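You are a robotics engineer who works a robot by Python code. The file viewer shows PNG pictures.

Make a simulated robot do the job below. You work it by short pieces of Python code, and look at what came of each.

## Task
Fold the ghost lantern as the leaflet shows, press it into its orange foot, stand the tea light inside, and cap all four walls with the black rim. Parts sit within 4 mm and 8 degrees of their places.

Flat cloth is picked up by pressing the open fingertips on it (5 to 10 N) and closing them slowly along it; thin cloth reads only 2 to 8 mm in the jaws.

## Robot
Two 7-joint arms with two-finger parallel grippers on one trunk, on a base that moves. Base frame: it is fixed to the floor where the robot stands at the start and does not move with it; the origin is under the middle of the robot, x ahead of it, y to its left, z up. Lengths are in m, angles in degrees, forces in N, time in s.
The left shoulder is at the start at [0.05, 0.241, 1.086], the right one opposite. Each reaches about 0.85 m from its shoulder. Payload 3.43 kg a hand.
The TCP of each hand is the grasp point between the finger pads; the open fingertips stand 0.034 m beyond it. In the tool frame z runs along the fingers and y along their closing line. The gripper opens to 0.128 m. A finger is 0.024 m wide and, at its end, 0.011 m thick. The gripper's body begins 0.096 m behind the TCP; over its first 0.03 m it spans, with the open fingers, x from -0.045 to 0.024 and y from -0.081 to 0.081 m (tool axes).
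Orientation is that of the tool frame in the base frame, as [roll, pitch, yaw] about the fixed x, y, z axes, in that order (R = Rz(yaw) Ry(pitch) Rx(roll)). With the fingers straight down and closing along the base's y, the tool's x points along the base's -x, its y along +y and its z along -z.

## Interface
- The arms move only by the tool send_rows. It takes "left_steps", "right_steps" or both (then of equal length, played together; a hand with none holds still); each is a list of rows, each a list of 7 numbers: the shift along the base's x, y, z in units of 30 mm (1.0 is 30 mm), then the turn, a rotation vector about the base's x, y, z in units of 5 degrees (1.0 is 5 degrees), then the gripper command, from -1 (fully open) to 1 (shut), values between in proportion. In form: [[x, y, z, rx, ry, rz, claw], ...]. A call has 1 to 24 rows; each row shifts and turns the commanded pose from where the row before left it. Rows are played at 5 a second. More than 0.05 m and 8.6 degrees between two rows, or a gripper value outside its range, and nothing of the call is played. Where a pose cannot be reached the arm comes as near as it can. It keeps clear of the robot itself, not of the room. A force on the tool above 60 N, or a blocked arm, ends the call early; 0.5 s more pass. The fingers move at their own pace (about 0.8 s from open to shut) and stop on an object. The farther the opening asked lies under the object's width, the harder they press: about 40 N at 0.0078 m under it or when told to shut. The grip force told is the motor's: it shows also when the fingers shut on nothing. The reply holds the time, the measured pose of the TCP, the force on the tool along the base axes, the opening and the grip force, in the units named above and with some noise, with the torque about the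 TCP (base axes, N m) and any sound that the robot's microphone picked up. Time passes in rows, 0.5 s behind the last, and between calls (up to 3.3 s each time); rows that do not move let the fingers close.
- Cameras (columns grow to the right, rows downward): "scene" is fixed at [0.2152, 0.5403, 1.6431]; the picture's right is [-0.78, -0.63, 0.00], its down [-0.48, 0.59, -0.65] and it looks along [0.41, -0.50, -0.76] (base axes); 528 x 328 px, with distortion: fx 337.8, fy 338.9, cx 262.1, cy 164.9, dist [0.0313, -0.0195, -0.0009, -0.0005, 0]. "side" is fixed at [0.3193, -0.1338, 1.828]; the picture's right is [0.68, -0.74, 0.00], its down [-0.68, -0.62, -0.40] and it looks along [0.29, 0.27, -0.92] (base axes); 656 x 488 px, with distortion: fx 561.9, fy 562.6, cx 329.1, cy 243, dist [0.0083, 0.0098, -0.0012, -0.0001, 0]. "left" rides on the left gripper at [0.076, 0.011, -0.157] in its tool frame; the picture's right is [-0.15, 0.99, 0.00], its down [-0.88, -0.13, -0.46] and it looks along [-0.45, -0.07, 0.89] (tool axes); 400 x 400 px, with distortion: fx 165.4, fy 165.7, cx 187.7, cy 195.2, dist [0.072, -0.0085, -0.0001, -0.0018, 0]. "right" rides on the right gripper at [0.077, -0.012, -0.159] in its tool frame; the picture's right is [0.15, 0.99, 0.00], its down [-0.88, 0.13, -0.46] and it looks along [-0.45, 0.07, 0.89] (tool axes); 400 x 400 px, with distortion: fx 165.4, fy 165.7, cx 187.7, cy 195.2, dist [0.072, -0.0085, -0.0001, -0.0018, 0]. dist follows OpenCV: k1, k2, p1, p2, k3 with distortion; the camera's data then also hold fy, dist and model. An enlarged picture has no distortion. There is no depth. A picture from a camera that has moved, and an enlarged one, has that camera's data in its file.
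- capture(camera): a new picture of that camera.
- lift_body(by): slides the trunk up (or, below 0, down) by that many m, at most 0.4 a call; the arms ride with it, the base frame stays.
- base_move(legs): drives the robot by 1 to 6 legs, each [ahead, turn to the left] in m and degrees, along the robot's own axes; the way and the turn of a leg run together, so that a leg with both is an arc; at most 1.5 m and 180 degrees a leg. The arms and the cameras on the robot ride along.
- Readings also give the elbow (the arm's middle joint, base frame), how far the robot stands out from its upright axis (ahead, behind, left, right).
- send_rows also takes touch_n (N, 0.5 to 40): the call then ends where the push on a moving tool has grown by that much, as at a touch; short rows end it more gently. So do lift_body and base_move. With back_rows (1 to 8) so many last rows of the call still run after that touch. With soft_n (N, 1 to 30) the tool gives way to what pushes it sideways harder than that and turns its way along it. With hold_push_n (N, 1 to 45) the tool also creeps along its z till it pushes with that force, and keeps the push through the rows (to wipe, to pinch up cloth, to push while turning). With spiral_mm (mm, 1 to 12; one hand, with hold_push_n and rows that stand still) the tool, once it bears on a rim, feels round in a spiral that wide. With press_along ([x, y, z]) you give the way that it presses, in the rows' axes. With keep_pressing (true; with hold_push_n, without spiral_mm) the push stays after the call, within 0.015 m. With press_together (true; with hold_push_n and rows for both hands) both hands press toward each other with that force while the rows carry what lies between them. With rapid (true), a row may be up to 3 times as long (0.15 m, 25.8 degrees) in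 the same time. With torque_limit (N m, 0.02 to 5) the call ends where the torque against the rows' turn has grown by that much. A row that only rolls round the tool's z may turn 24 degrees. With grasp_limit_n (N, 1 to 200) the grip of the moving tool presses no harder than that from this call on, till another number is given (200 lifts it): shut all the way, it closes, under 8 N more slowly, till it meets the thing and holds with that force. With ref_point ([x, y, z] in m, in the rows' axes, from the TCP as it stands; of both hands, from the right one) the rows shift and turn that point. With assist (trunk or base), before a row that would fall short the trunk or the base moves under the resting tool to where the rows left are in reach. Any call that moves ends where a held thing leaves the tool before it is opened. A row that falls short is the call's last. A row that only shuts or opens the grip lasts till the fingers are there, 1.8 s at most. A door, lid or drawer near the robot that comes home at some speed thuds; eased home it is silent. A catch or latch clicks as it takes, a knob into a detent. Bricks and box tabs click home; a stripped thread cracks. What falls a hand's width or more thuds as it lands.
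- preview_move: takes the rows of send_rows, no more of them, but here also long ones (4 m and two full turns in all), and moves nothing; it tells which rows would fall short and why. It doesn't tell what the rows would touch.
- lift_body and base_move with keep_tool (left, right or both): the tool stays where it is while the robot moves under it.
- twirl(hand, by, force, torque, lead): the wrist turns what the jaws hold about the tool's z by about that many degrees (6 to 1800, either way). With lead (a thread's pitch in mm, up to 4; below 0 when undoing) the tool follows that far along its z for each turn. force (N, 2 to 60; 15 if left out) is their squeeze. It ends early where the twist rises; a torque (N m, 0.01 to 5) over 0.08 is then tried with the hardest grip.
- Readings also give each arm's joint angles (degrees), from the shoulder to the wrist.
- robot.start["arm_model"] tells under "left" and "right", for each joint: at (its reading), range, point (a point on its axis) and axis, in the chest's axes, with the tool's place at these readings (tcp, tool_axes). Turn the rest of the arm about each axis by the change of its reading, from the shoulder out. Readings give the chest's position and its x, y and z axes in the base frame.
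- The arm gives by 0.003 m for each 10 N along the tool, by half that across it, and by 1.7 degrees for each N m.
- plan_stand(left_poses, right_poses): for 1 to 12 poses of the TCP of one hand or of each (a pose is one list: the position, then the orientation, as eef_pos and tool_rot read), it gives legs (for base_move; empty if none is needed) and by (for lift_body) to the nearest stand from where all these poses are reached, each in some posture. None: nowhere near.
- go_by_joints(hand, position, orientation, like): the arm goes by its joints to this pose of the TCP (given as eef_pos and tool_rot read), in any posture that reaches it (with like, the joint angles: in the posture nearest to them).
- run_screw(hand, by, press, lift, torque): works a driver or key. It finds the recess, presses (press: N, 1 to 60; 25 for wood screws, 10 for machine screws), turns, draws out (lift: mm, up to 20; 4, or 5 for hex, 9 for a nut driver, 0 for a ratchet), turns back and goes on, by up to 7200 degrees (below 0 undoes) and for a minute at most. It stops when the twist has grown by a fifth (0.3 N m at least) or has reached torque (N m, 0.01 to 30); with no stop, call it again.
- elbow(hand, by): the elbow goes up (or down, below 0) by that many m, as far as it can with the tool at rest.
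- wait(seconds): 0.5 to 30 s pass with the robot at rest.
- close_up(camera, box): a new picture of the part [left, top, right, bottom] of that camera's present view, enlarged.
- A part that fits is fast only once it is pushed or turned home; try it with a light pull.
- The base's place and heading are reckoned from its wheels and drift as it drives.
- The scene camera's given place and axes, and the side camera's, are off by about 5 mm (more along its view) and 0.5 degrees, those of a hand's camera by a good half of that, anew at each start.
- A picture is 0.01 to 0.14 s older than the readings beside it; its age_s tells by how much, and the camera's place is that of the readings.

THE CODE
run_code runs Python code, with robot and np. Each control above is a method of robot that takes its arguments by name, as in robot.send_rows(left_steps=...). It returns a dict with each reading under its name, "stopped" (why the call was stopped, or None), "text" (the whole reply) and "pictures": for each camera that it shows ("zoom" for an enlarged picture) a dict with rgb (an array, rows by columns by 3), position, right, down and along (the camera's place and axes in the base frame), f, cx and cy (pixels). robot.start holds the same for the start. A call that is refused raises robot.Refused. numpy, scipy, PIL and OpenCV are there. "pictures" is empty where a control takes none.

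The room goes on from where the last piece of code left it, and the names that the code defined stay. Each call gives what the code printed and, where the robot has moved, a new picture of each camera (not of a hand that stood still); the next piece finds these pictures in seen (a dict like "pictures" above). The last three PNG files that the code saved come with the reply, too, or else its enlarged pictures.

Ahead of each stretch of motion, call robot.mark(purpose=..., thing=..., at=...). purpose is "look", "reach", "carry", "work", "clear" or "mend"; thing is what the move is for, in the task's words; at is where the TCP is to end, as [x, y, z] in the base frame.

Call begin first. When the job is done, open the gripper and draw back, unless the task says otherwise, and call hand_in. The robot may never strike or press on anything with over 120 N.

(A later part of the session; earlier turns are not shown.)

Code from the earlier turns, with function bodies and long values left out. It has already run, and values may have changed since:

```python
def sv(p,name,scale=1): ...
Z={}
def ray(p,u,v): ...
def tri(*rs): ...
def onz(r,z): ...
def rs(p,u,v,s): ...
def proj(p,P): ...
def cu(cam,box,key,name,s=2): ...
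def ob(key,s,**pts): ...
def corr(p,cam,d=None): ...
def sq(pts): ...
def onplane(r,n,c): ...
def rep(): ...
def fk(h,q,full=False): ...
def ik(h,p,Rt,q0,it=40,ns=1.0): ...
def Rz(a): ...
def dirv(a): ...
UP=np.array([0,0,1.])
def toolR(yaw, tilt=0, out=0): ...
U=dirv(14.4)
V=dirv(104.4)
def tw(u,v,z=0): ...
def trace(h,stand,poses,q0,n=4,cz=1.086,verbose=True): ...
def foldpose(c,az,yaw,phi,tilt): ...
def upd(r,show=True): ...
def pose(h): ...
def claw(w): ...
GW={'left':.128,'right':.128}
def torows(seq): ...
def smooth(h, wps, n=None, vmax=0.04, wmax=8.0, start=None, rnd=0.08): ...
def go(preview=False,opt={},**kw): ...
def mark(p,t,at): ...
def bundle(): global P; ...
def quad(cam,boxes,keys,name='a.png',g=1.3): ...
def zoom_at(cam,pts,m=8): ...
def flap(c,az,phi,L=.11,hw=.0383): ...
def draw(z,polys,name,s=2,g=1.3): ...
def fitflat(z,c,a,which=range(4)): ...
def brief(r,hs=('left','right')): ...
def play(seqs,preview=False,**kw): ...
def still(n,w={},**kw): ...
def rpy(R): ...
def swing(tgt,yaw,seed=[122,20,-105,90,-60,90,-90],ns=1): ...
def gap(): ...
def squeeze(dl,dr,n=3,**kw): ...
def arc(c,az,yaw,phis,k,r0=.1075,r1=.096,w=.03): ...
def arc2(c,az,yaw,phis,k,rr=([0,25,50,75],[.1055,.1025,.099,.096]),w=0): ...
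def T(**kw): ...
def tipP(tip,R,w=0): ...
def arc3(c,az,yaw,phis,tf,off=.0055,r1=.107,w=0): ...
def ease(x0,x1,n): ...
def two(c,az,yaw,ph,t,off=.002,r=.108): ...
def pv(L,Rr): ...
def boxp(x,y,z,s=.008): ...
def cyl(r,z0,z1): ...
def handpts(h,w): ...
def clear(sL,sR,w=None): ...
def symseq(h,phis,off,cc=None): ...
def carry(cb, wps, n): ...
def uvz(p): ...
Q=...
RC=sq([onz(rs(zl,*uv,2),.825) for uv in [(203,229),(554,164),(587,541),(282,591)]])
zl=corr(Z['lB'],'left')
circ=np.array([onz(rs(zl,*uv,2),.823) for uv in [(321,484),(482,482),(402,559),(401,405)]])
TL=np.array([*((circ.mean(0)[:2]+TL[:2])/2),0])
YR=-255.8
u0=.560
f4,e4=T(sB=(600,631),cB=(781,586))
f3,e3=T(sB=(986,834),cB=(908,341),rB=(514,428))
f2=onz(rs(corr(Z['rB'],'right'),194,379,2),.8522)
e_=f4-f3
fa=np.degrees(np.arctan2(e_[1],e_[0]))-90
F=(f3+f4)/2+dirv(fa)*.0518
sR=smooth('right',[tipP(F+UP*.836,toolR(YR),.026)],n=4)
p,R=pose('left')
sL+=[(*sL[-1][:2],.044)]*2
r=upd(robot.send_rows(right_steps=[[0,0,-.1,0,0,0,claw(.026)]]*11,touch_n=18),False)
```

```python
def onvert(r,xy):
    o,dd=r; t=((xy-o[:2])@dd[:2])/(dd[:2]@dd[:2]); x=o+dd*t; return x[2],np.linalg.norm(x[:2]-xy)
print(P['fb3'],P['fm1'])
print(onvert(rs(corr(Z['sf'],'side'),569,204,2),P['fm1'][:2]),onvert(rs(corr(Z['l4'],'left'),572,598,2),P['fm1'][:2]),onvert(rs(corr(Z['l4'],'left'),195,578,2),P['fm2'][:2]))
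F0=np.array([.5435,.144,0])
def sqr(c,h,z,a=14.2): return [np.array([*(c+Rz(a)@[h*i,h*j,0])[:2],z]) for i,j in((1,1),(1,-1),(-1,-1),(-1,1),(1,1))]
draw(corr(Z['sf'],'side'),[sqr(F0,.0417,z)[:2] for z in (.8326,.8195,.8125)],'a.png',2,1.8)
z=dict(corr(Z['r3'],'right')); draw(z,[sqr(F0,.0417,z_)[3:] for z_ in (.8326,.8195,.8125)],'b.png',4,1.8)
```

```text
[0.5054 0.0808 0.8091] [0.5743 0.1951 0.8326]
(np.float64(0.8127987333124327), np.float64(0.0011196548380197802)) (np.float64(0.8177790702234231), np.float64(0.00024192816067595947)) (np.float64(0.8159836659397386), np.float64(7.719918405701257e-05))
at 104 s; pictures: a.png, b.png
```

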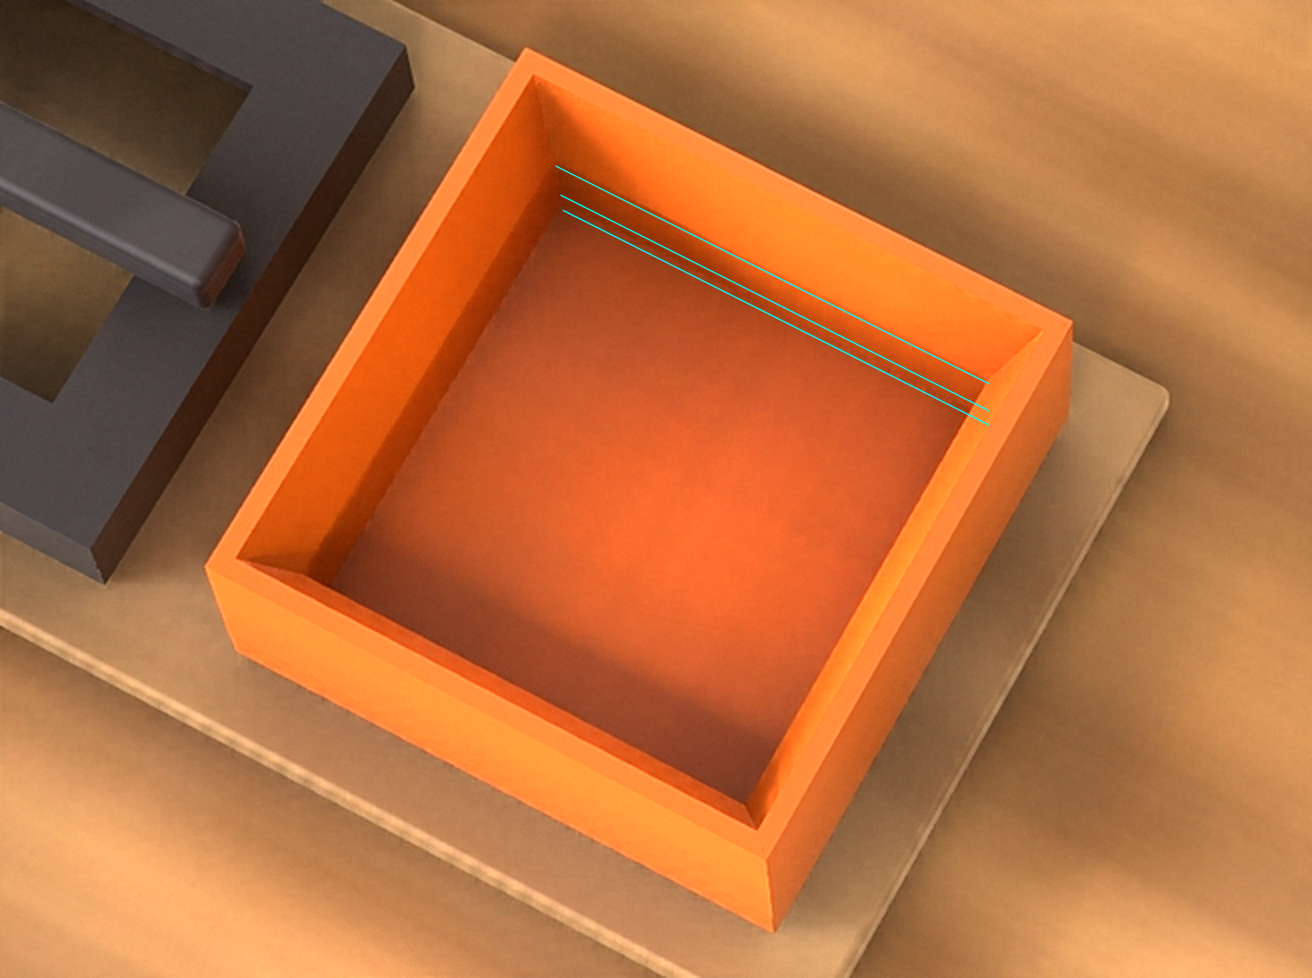

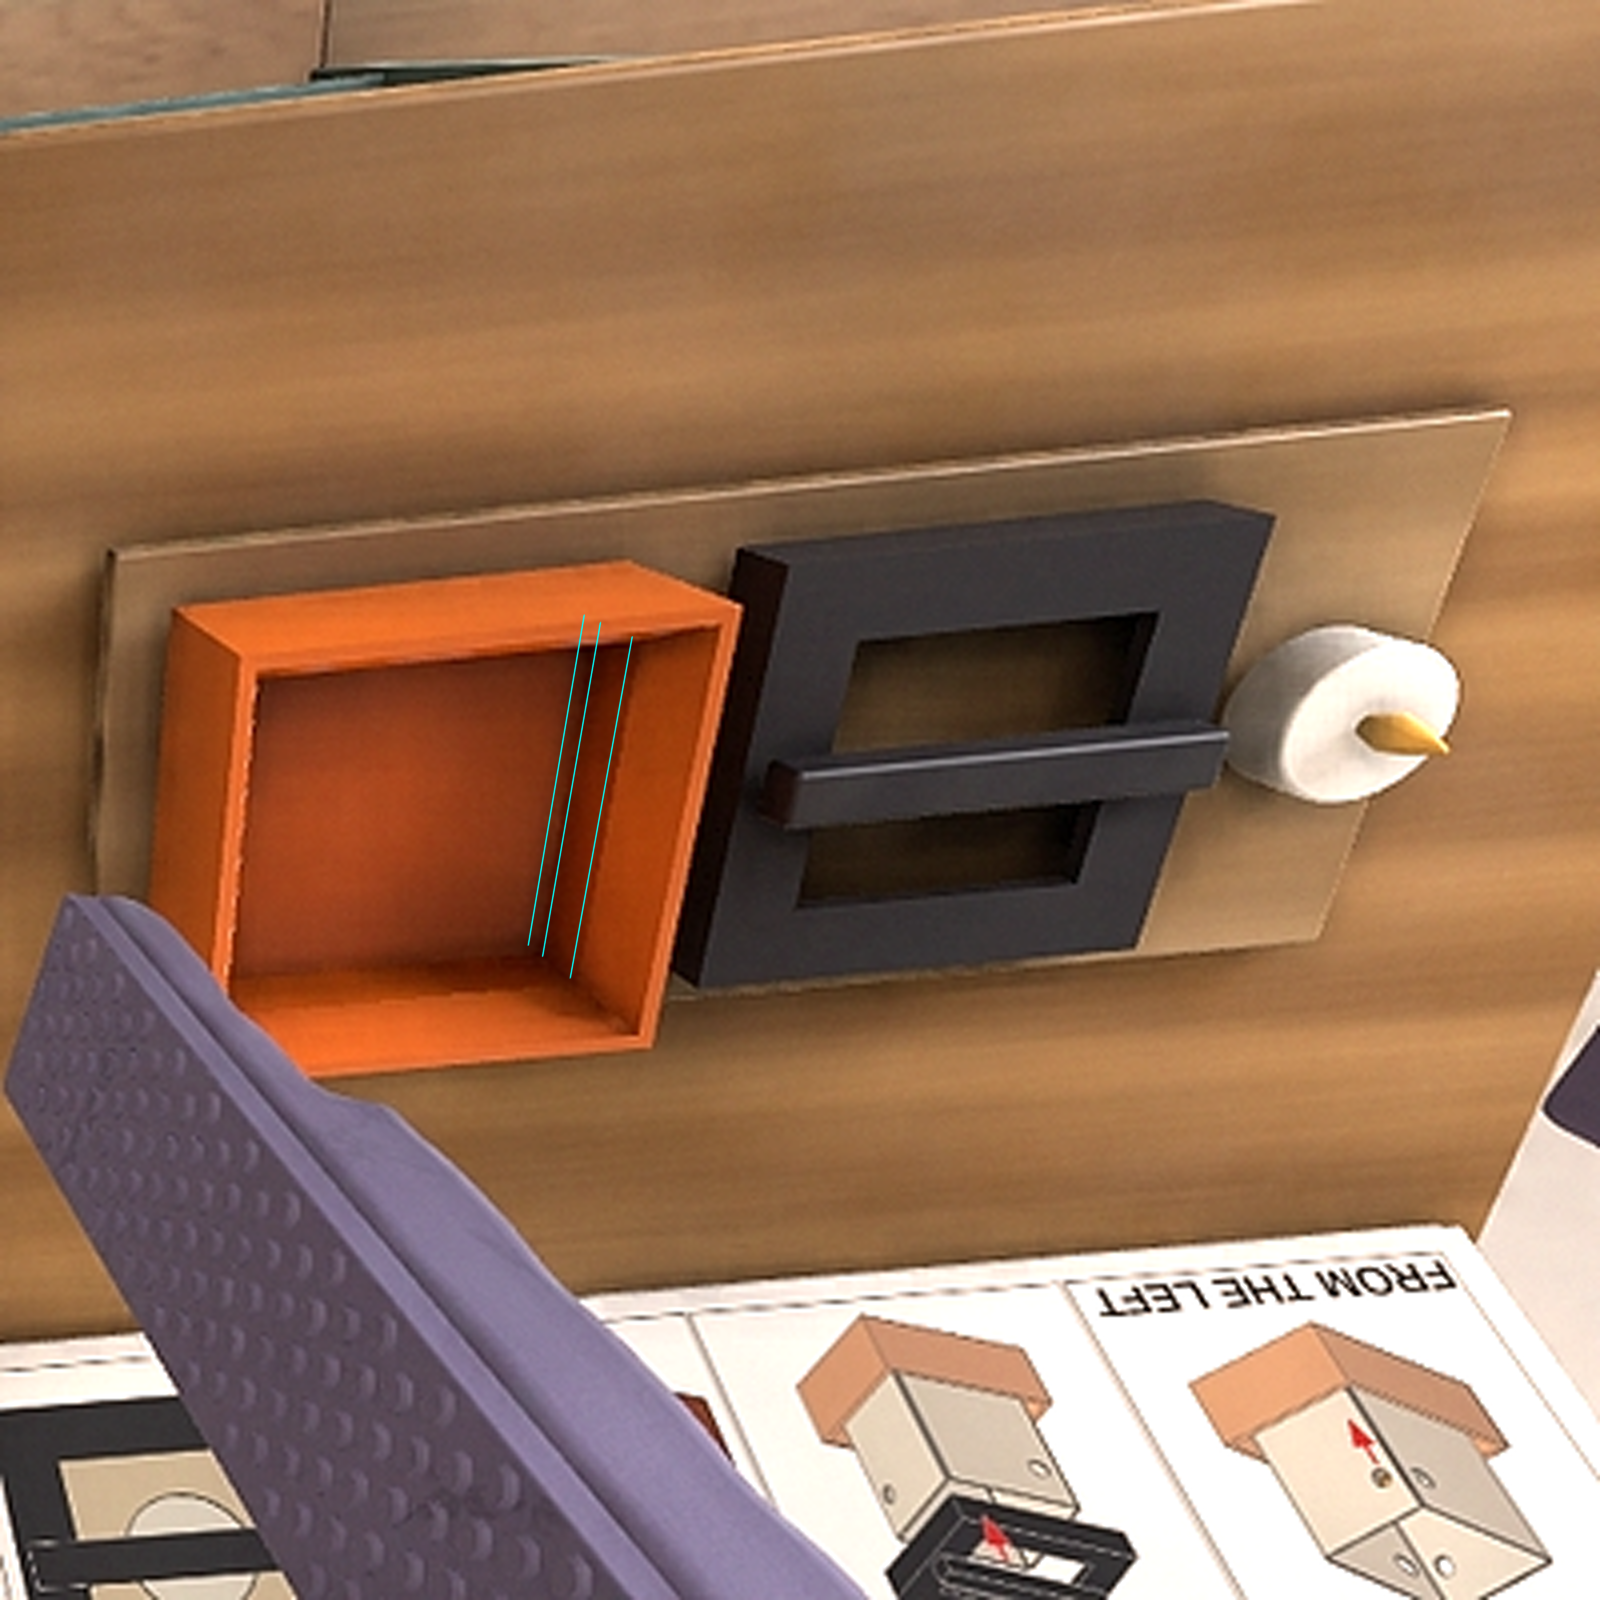

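```python
mark('work','ghost lantern',F+UP*.854)
still(5,{'right':.026},hold_push_n=25)
mark('reach','tea light',pose('left')[0])
still(1,{'left':0},grasp_limit_n=14)
cu('scene',[205,165,305,265],'cB','c.png',2.5)
quad(['left','right'],[[150,145,230,225],[85,40,325,280]],['lB','rB'])
```

```text
right ef_pos=[0.5399, 0.1562, 0.8547] ol_rot=[-179.7, 0.4, -75.9] _force=[-0.3, 0.3, 25.8] torque=[-0.13, 0.12, 0.01] pening=0.0262 _force=0.1 angles=[103.8, -17.4, -106.0, 67.2, -69.6, 76.8, 156.3]
t 105.3 chest [0.1384, -0.0021, 1.086] stopped: None ['left_mean force: [0.0, -0.18, -0.14]', 'right_mean force: [-0.27, 0.51, 20.05]']
left ef_pos=[0.489, 0.3563, 0.8452] ol_rot=[-179.7, 0.2, -76.1] _force=[-0.9, 0.4, -0.7] torque=[0.0, 0.02, -0.03] pening=0.0365 _force=12.0 angles=[82.0, 81.9, -82.7, 124.3, -91.5, 90.1, -33.8]
t 106.8 chest [0.1385, -0.0021, 1.0859] stopped: None ['left_mean force: [-0.09, -0.16, 0.11]', 'right_mean force: [-0.52, -0.08, 26.46]']
at 107 s; pictures: scene, left, side, c.png, a.png
```

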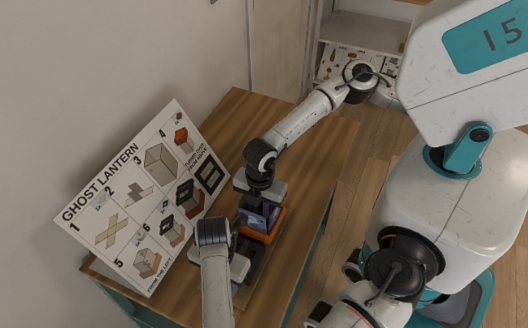

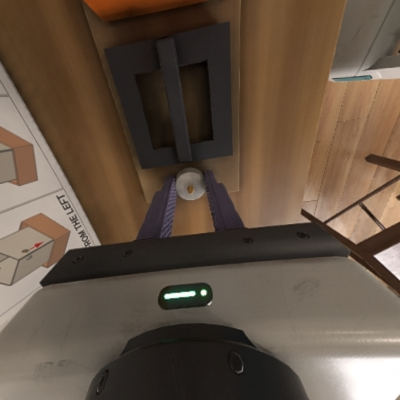

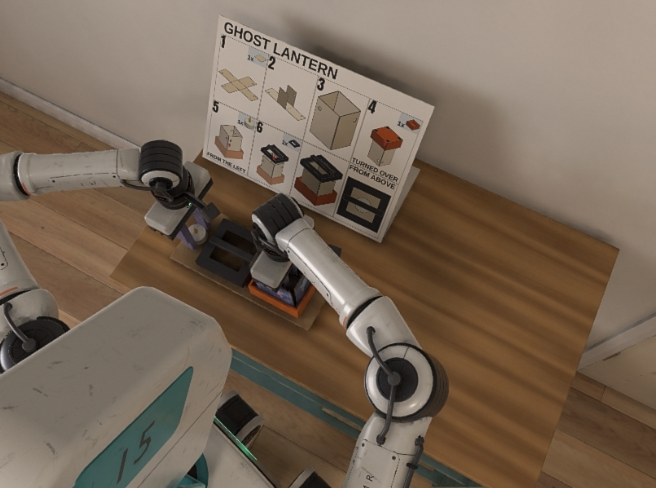

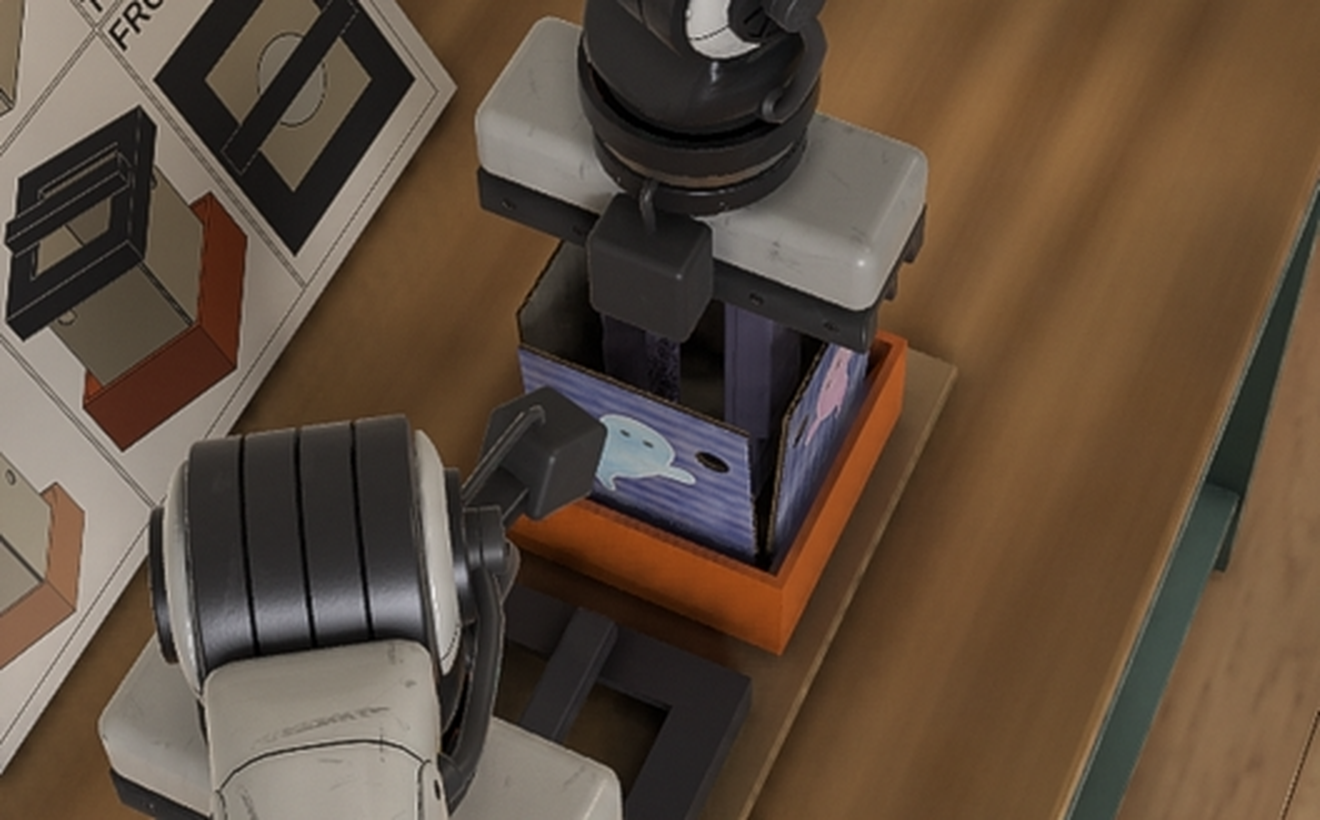

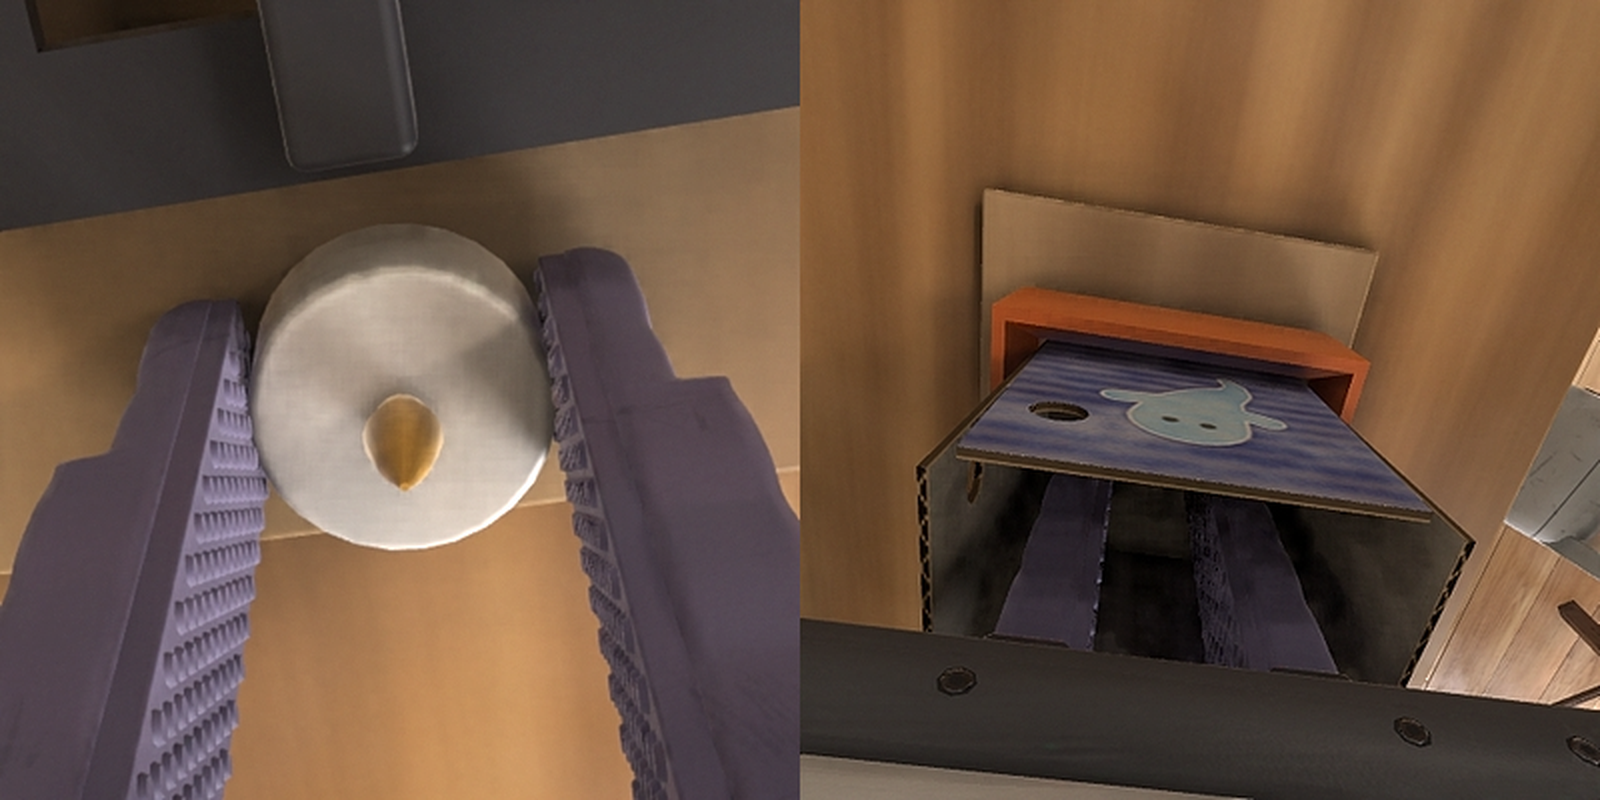

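```python
GW['left']=0
p,R=pose('right')
sR=smooth('right',[(p+UP*.125,toolR(YR),.026),(p+UP*.158-V*.02,toolR(YR,2,-76),.026),tipP(tw(.56,-.16,.972),toolR(YR,30,-76),.026)],n=15,vmax=.025,rnd=.05)
sR=[(p_,R_,.026 if i<10 else .1) for i,(p_,R_,w) in enumerate(sR)]
p,R=pose('left')
sL=smooth('left',[(p+UP*.06,toolR(104),0),tipP(F+V*.12+UP*.96,toolR(104),0),tipP(F+V*.01+UP*.958,toolR(104),0),tipP(F+UP*.946,toolR(104),0)],n=15,vmax=.025); sL=[sL[0]]*3+sL
cl=clear(sL,sR+[sR[-1]]*3,.04); print(cl); print(np.array([uvz(x[0]) for x in sR])[5:10],np.array([uvz(x[0]) for x in sL])[9:])
play({'left':sL,'right':sR},True)
assert cl.min()>.03
mark('carry','tea light',F+UP*.859)
play({'left':sL,'right':sR}); print(sL[-1][0])
cu('side',[225,215,345,325],'sB','b.png',2); cu('scene',[205,165,305,265],'cB','c.png',2.5)
quad(['left','right'],[[125,115,255,245],[130,130,260,260]],['lB','rB'],g=1.6)
```

```text
[0.057 0.06  0.06  0.059 0.059 0.059 0.063 0.071 0.082 0.099 0.116 0.134
 0.15  0.161 0.16  0.148 0.125 0.11  0.104]
[[ 0.5619  0.017   0.9587]
 [ 0.5619  0.0134  0.9837]
 [ 0.5619  0.0003  1.005 ]
 [ 0.5617 -0.0214  1.0114]
 [ 0.5614 -0.0473  1.0098]] [[0.5611 0.1826 0.9476]
 [0.5607 0.1661 0.9647]
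 [0.5602 0.1496 0.9816]
 [0.5599 0.1306 0.9928]
 [0.5599 0.1073 0.9934]
 [0.5599 0.0835 0.993 ]
 [0.5599 0.0597 0.9926]
 [0.5599 0.0364 0.9913]
 [0.5599 0.0233 0.9852]
 [0.5599 0.0178 0.98  ]]
18 every row is in reach
left ef_pos=[0.5387, 0.1587, 0.9791] ol_rot=[179.9, 0.0, -75.9] _force=[0.2, 0.8, -0.3] torque=[0.01, 0.01, 0.01] pening=0.0365 _force=11.7 angles=[104.0, 41.2, -82.6, 110.4, -73.8, 101.6, -4.4]
right ef_pos=[0.588, -0.0346, 0.9888] ol_rot=[-180.0, 29.8, -75.5] _force=[0.4, 0.4, 0.0] torque=[-0.02, -0.02, -0.01] pening=0.1 _force=0.1 angles=[100.8, 33.1, -85.4, 92.7, -60.0, 78.3, 136.0]
t 110.8 chest [0.14, -0.0019, 1.0871] stopped: None []
[0.5379 0.1565 0.98  ]
at 111 s; pictures: scene, right, left, side, b.png, c.png, a.png
```

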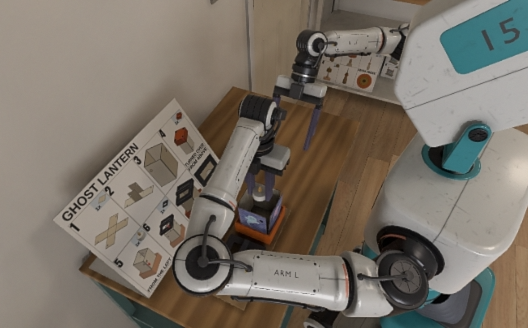

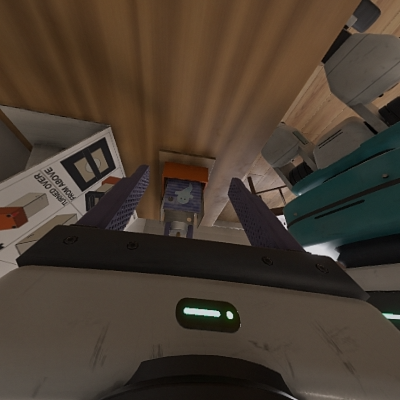

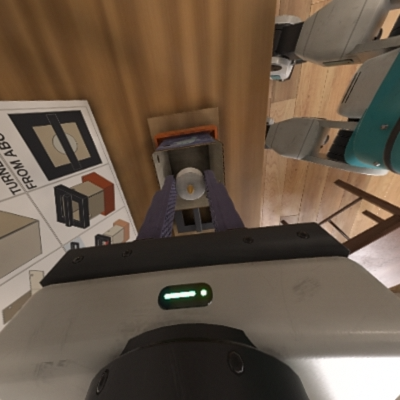

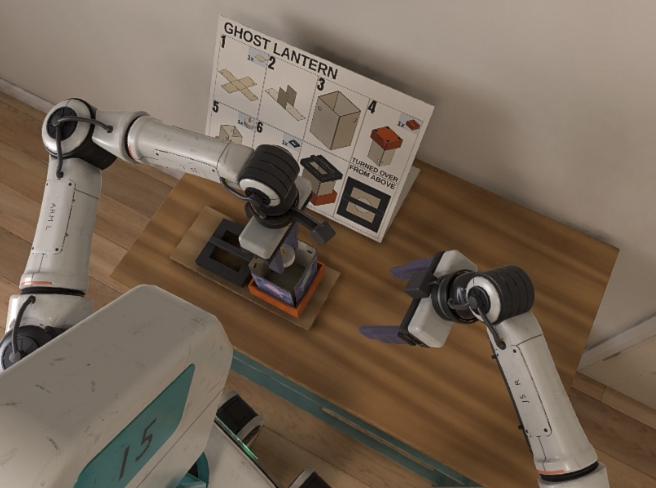

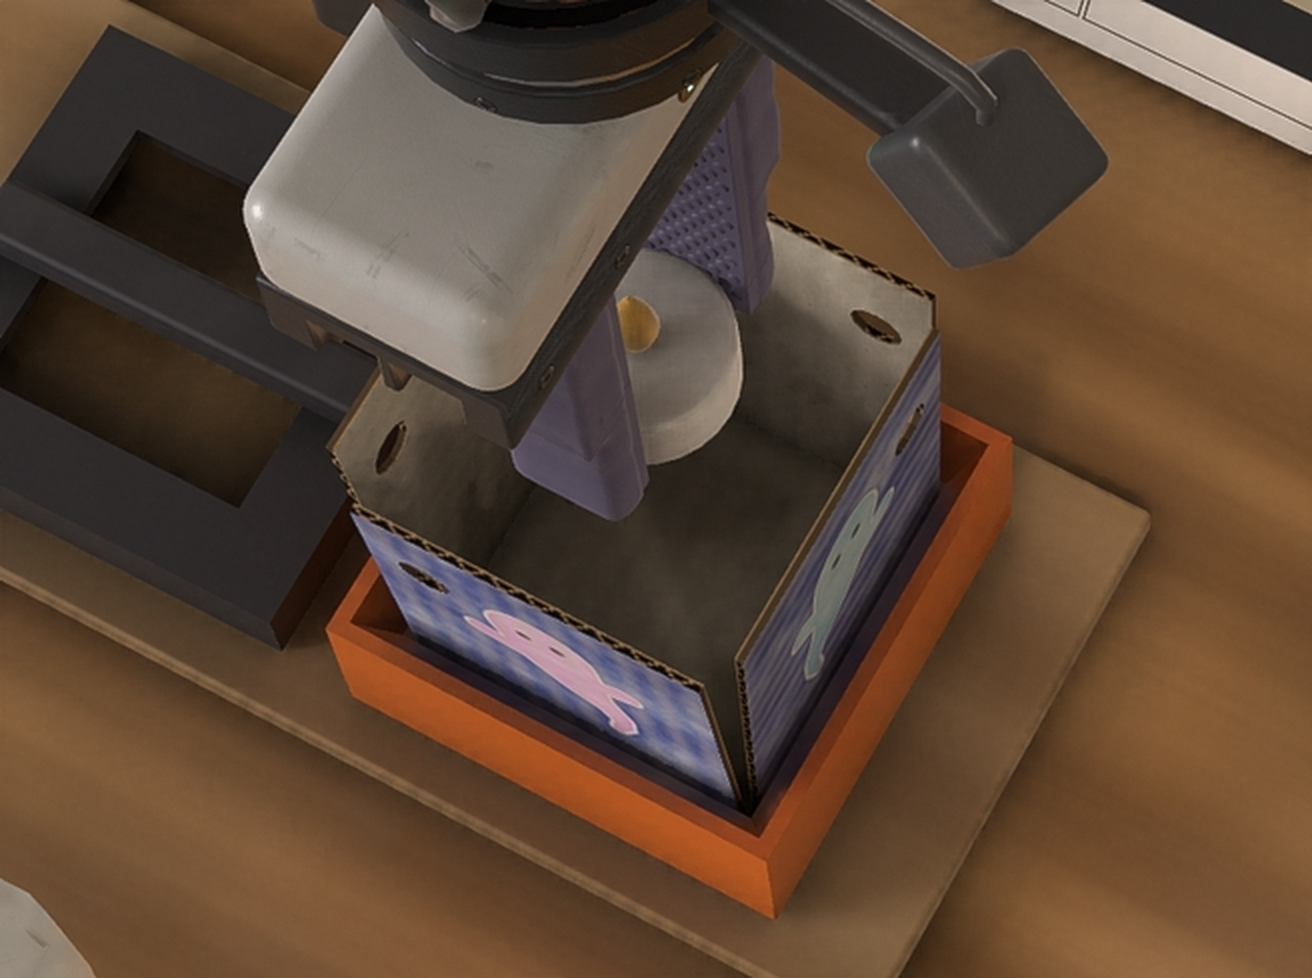

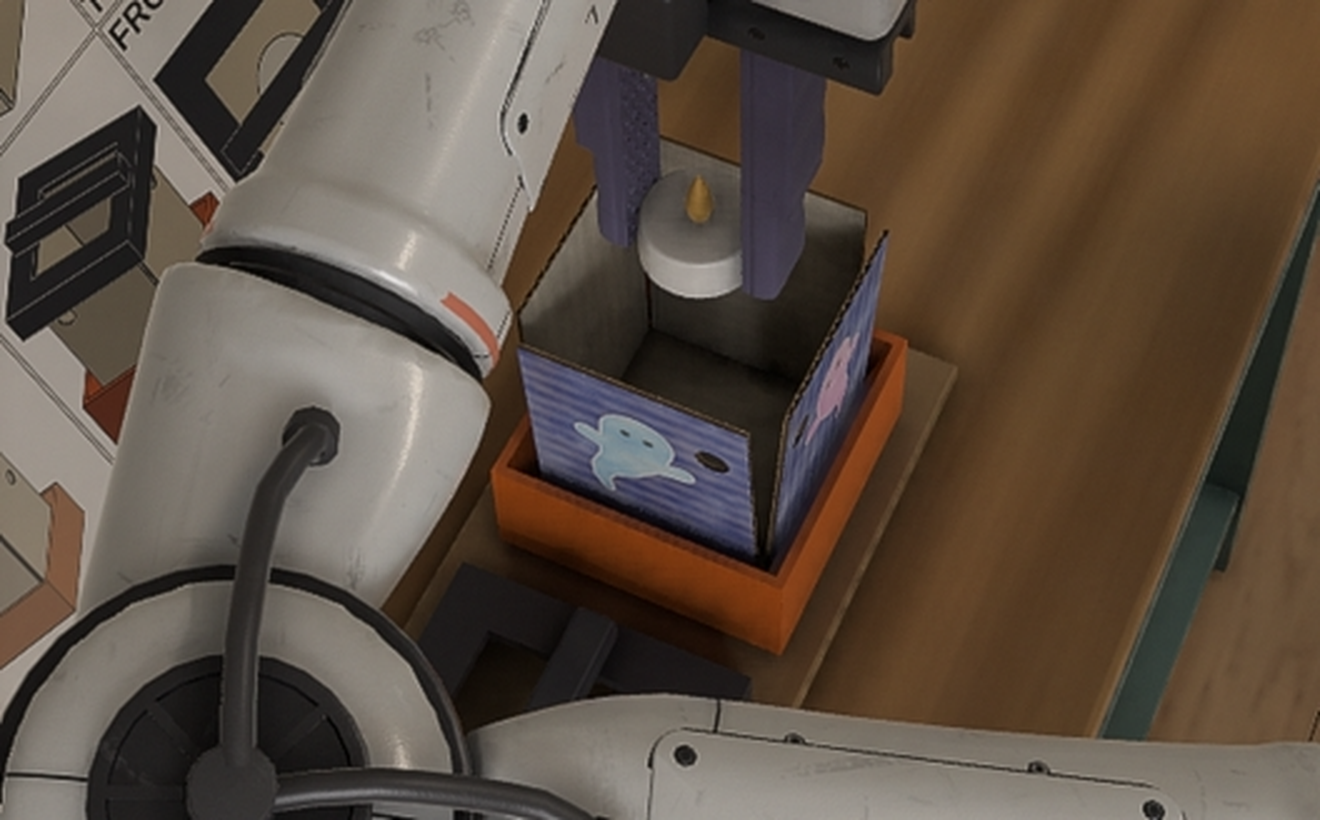

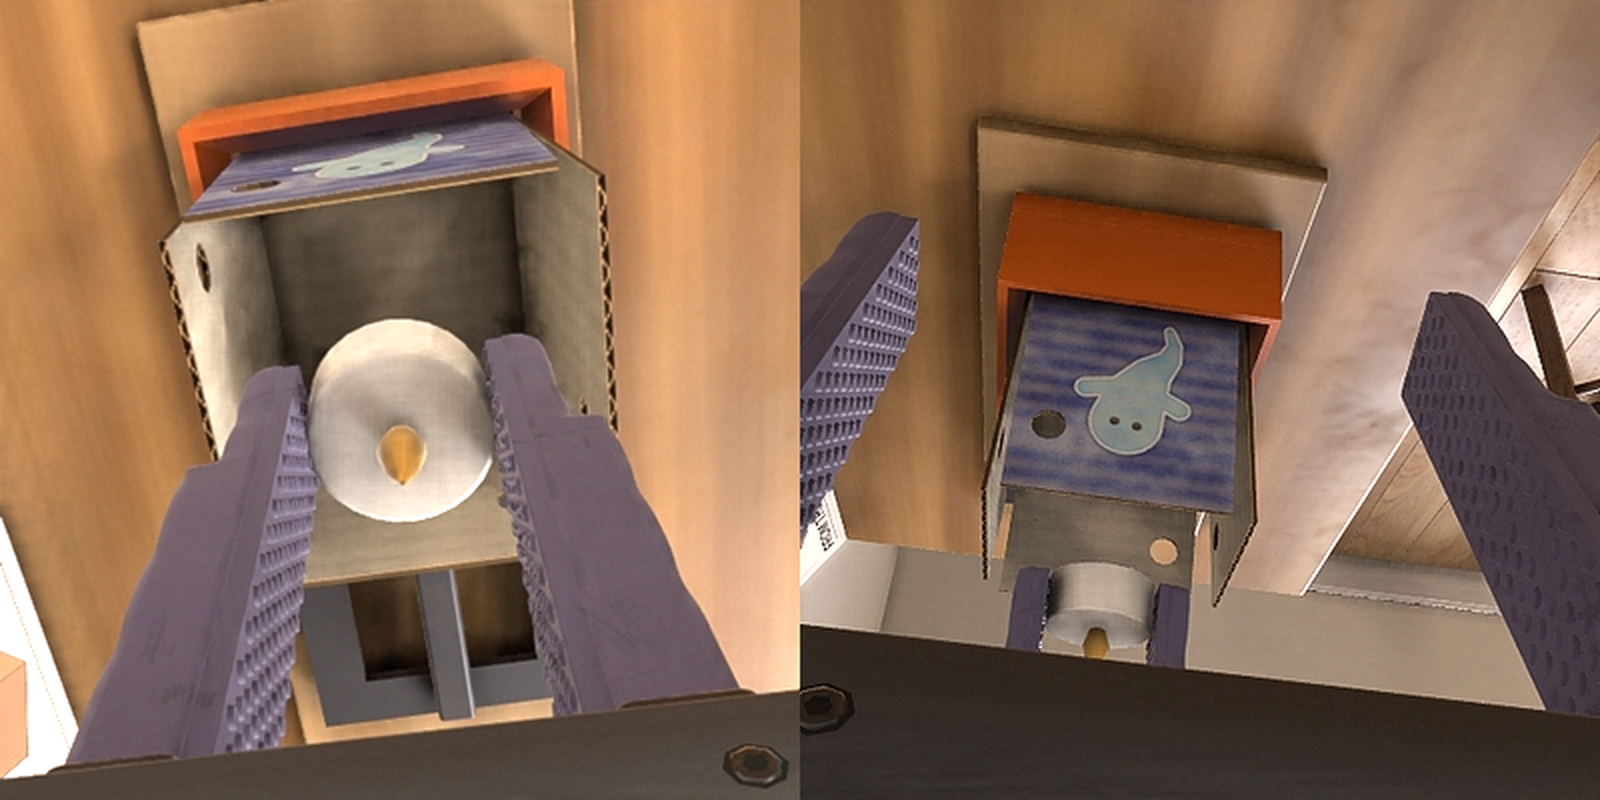

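```python
Q=dict(f4=T(sB=(326,630),cB=(781,586)),f3=T(sB=(767,860),cB=(908,341)),WS=T(sB=(328,447),cB=(748,434)),SW=T(sB=(350,512),cB=(785,420)),SE=T(sB=(699,691),cB=(889,231)),ES=T(sB=(743,663),cB=(867,209)),flame=T(cB=(700,174),lB=(404,486)))
for k,(p,e) in Q.items(): print(k,uvz(p),e)
zs=corr(Z['sB'],'side'); zl=corr(Z['lB'],'left'); zc=corr(Z['cB'],'scene')
print('side foot',[uvz(onz(rs(zs,*uv,2),.8522)) for uv in [(326,630),(767,860),(1012,438)]])
print('side tops',[uvz(onz(rs(zs,*uv,2),.930)) for uv in [(328,447),(350,512),(699,691),(743,663),(941,333),(935,295)]])
print('left foot',[uvz(onz(rs(zl,*uv,2),.8522)) for uv in [(179,130),(565,70)]])
print('left tops',[uvz(onz(rs(zl,*uv,2),.930)) for uv in [(184,217),(556,161),(159,242),(606,174),(410,574)]])
print('left floor',[uvz(onz(rs(zl,*uv,2),.8207)) for uv in [(270,280),(517,260)]])
p,R=pose('left'); zt_=p[2]-.8445+.823
circ=np.array([onz(rs(zl,*uv,2),zt_) for uv in [(310,434),(496,428),(405,521),(402,348)]]); print(uvz(circ.mean(0)),uvz(onz(rs(zl,404,486,2),zt_+.019)),uvz(p))
```

```text
f4 [0.5086 0.0697 0.8536] [0.0007, 0.0007]
f3 [ 0.5076 -0.0335  0.8522] [0.0002, 0.0002]
WS [0.522  0.0665 0.9302] [0.0004, 0.0004]
SW [0.5137 0.0565 0.9283] [0.001, 0.001]
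SE [ 0.5124 -0.0202  0.9292] [0.0, 0.0]
ES [ 0.5214 -0.0249  0.9297] [0.0004, 0.0004]
flame [0.5605 0.0186 0.9799] [0.0009, 0.0009]
side foot [array([0.5081, 0.0701, 0.8522]), array([ 0.5078, -0.0335,  0.8522]), array([ 0.6114, -0.0344,  0.8522])]
side tops [array([0.5216, 0.0665, 0.93  ]), array([0.5122, 0.056 , 0.93  ]), array([ 0.5122, -0.0203,  0.93  ]), array([ 0.5209, -0.0249,  0.93  ]), array([ 0.5976, -0.026 ,  0.93  ]), array([ 0.604 , -0.0212,  0.93  ])]
left foot [array([ 0.6124, -0.032 ,  0.8522]), array([ 0.5094, -0.0309,  0.8522])]
left tops [array([ 0.5993, -0.0235,  0.93  ]), array([ 0.5239, -0.0227,  0.93  ]), array([ 0.6056, -0.0193,  0.93  ]), array([ 0.5143, -0.0187,  0.93  ]), array([0.5663, 0.0674, 0.93  ])]
left floor [array([0.6016, 0.0197, 0.8207]), array([0.5238, 0.0254, 0.8207])]
[0.5611 0.0189 0.9576] [0.5616 0.0205 0.9766] [0.5612 0.0197 0.9791]
at 111 s; pictures: none, as the robot has not moved
```

```python
FL=tw(.5612,.0202)
go(left=[(FL+UP*.868,toolR(104),0)],opt=dict(vmax=.02))
p,R=pose('left'); err=(FL-p)*[1,1,0]; print(uvz(err))
rows=[[*map(float,(err*.35-UP*.0025)/.03),0,0,0,1]]*2+[[0,0,-.05,0,0,0,1]]*8
r=upd(robot.send_rows(left_steps=rows,touch_n=3),False); brief(r,['left']); print(uvz(pose('left')[0]))
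cu('scene',[205,165,305,265],'cB','c.png',2.5)
quad(['left','left'],[[85,80,285,280],[145,140,235,230]],['lB','lC'],g=1.9)
```

```text
left ef_pos=[0.5389, 0.1563, 0.8685] ol_rot=[179.9, 0.0, -76.0] _force=[0.1, 0.5, 0.2] torque=[-0.01, -0.01, -0.02] pening=0.0365 _force=11.4 angles=[93.1, 43.3, -90.3, 115.5, -87.0, 90.5, -3.8]
t 112.9 chest [0.1395, -0.0015, 1.0875] stopped: None []
[ 0.0004  0.0028 -0.    ]
left ef_pos=[0.5374, 0.1602, 0.8584] ol_rot=[179.9, 0.0, -76.0] _force=[-0.3, 0.8, 1.2] torque=[-0.01, -0.01, -0.01] pening=0.0365 _force=11.3 angles=[91.9, 43.8, -90.9, 115.9, -88.4, 89.6, -3.9]
t 114.9 chest [0.1395, -0.0015, 1.0875] stopped: stopped in row 8 (left hand): the force on the tool changed by as much as was asked; the commanded pose now lies on the row's line, as far along as the tool got []
[0.5604 0.0215 0.8584]
at 115 s; pictures: scene, left, side, c.png, a.png
```

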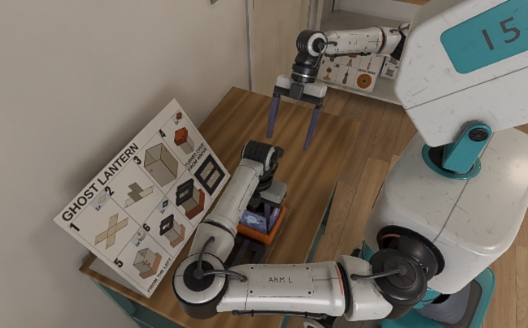

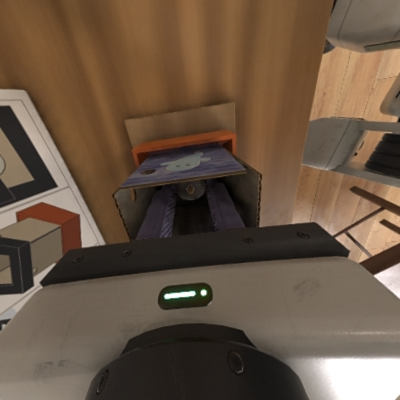

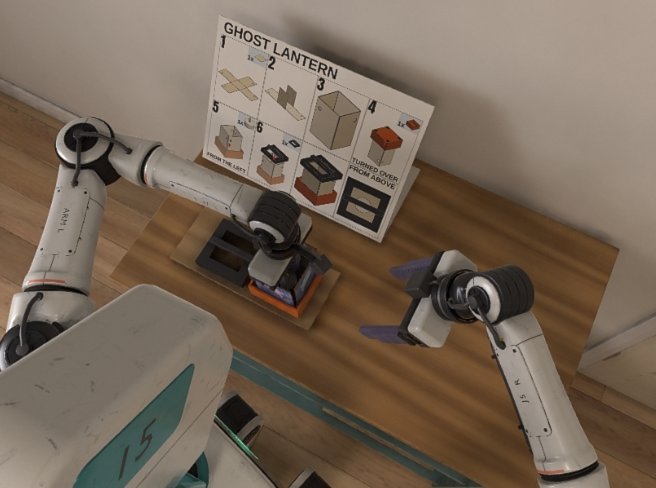

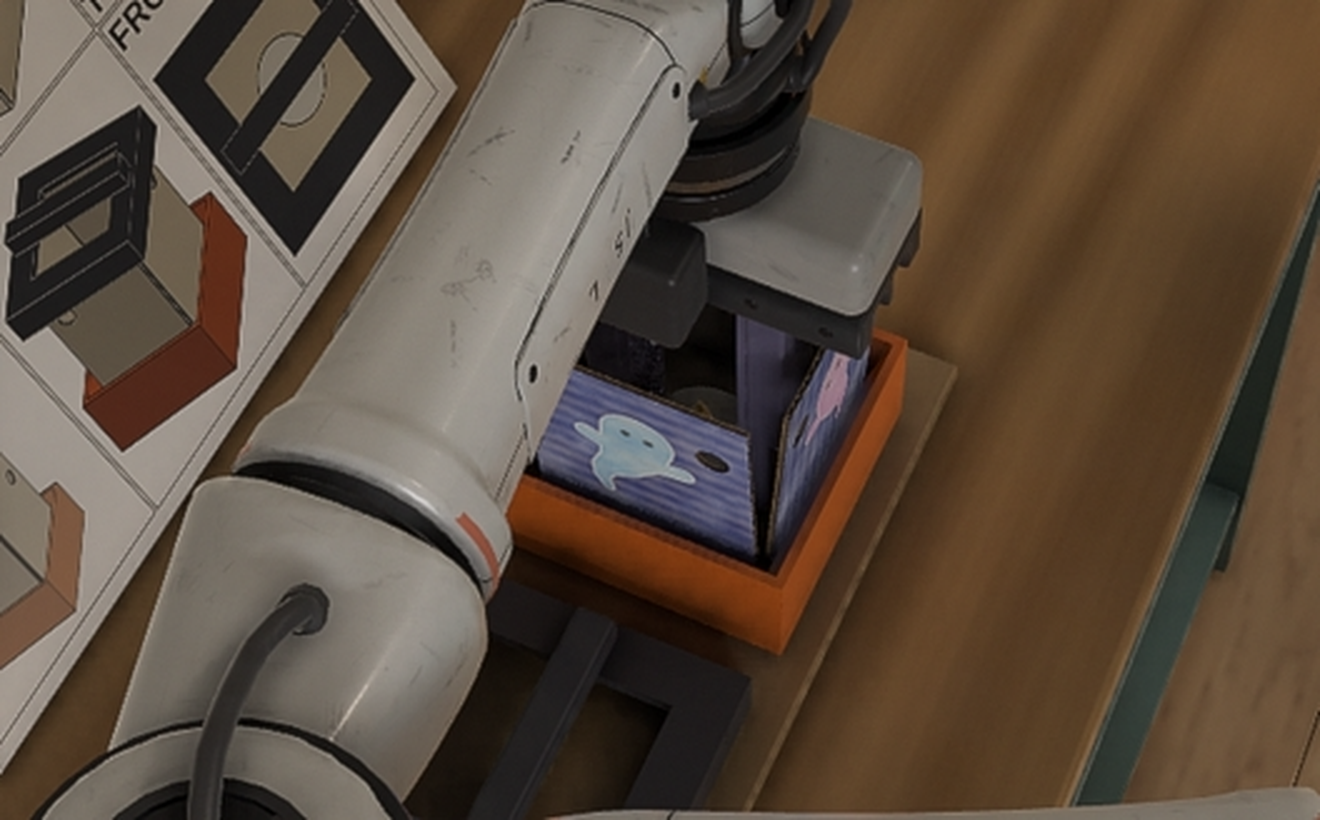

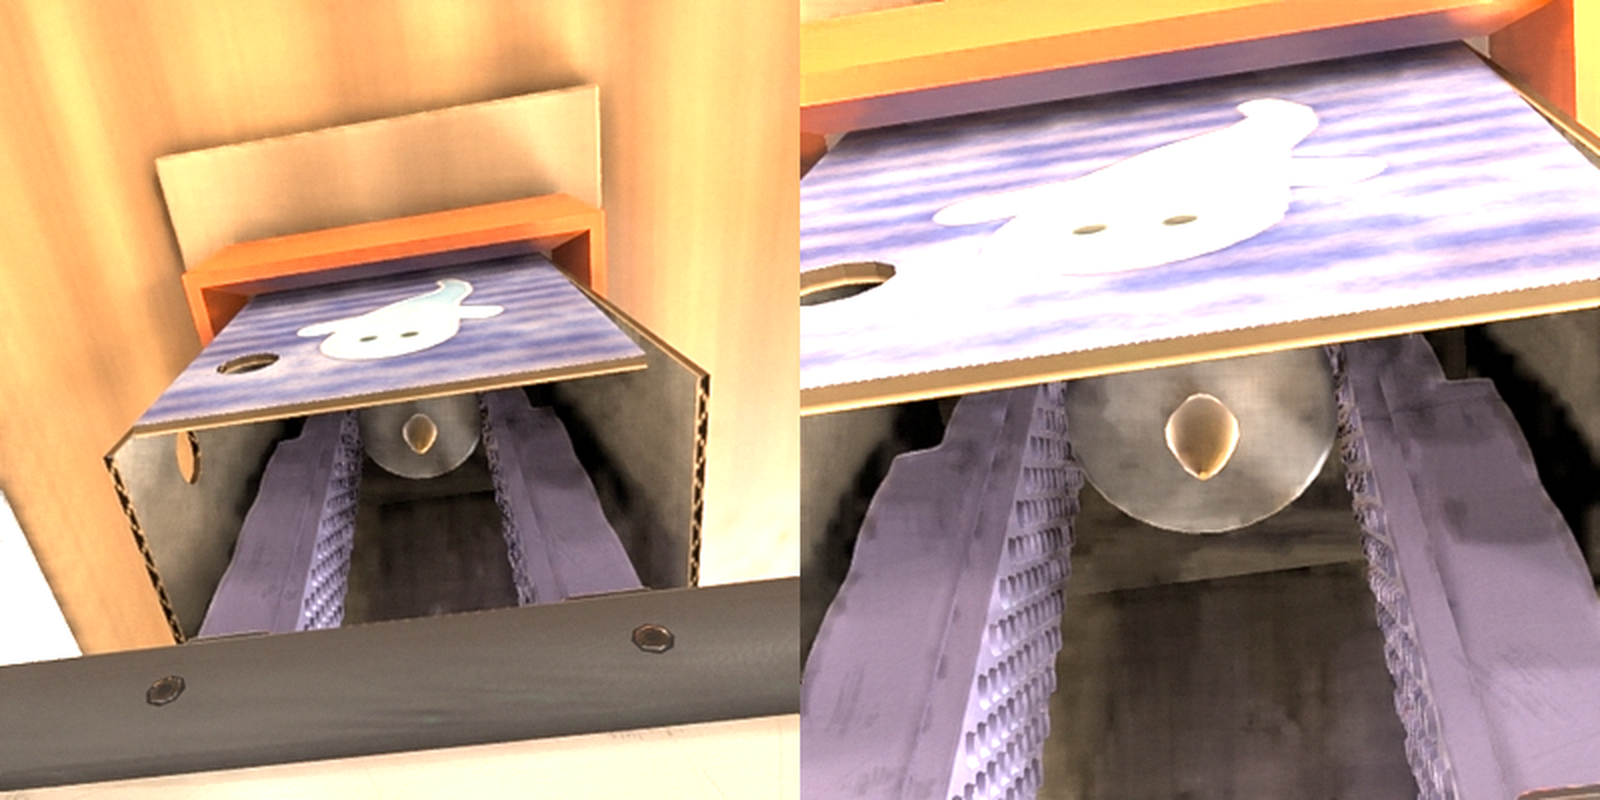

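```python
zl=corr(Z['lB'],'left'); z2=corr(Z['lC'],'left')
A,B=[onz(rs(zl,*uv,2),.8522) for uv in [(183,275),(605,209)]]; print(uvz(A),uvz(B),np.linalg.norm(A-B)); e_=A-B; an=np.degrees(np.arctan2(e_[1],e_[0])); print('foot centre',uvz((A+B)/2+dirv(an+90)*.0518),an)
print('flame',uvz(onz(rs(z2,404,480,2),.8207+.0355)),'far edge',uvz(onz(rs(z2,418,532,2),.8207+.0165)),'W hinge',uvz(onz(rs(z2,430,577,2),.8207)))
print('tops',[uvz(onz(rs(zl,*uv,2),.930)) for uv in [(133,427),(647,361),(105,457),(711,376)]])
```

```text
[ 0.6112 -0.0332  0.8522] [ 0.5084 -0.0327  0.8522] 0.10277319114899593
foot centre [0.56   0.0189 0.8522] 14.13875124792729
flame [0.5604 0.0223 0.8562] far edge [0.5607 0.0402 0.8372] W hinge [0.5609 0.0573 0.8207]
tops [array([ 0.5973, -0.025 ,  0.93  ]), array([ 0.5226, -0.0237,  0.93  ]), array([ 0.6031, -0.0209,  0.93  ]), array([ 0.5136, -0.0201,  0.93  ])]
at 115 s; pictures: none, as the robot has not moved
```

```python
rows=[[*map(float,(-V*.0016+UP*.0003)/.03),0,0,0,1],[*map(float,(-V*.0016-UP*.0003)/.03),0,0,0,1]]
r=upd(robot.send_rows(left_steps=rows),False); brief(r,['left']); print(uvz(pose('left')[0]))
quad(['left','left'],[[85,80,285,280],[145,140,235,230]],['lB','lC'],g=1.6)
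```

```text
left ef_pos=[0.5396, 0.1566, 0.8586] ol_rot=[179.9, 0.0, -76.0] _force=[0.6, -0.3, -0.5] torque=[-0.04, -0.01, 0.01] pening=0.0365 _force=11.7 angles=[91.9, 43.0, -90.9, 115.3, -88.4, 89.7, -3.8]
t 115.7 chest [0.1396, -0.0015, 1.0875] stopped: None []
[0.5616 0.0175 0.8586]
at 116 s; pictures: scene, left, side, a.png
```

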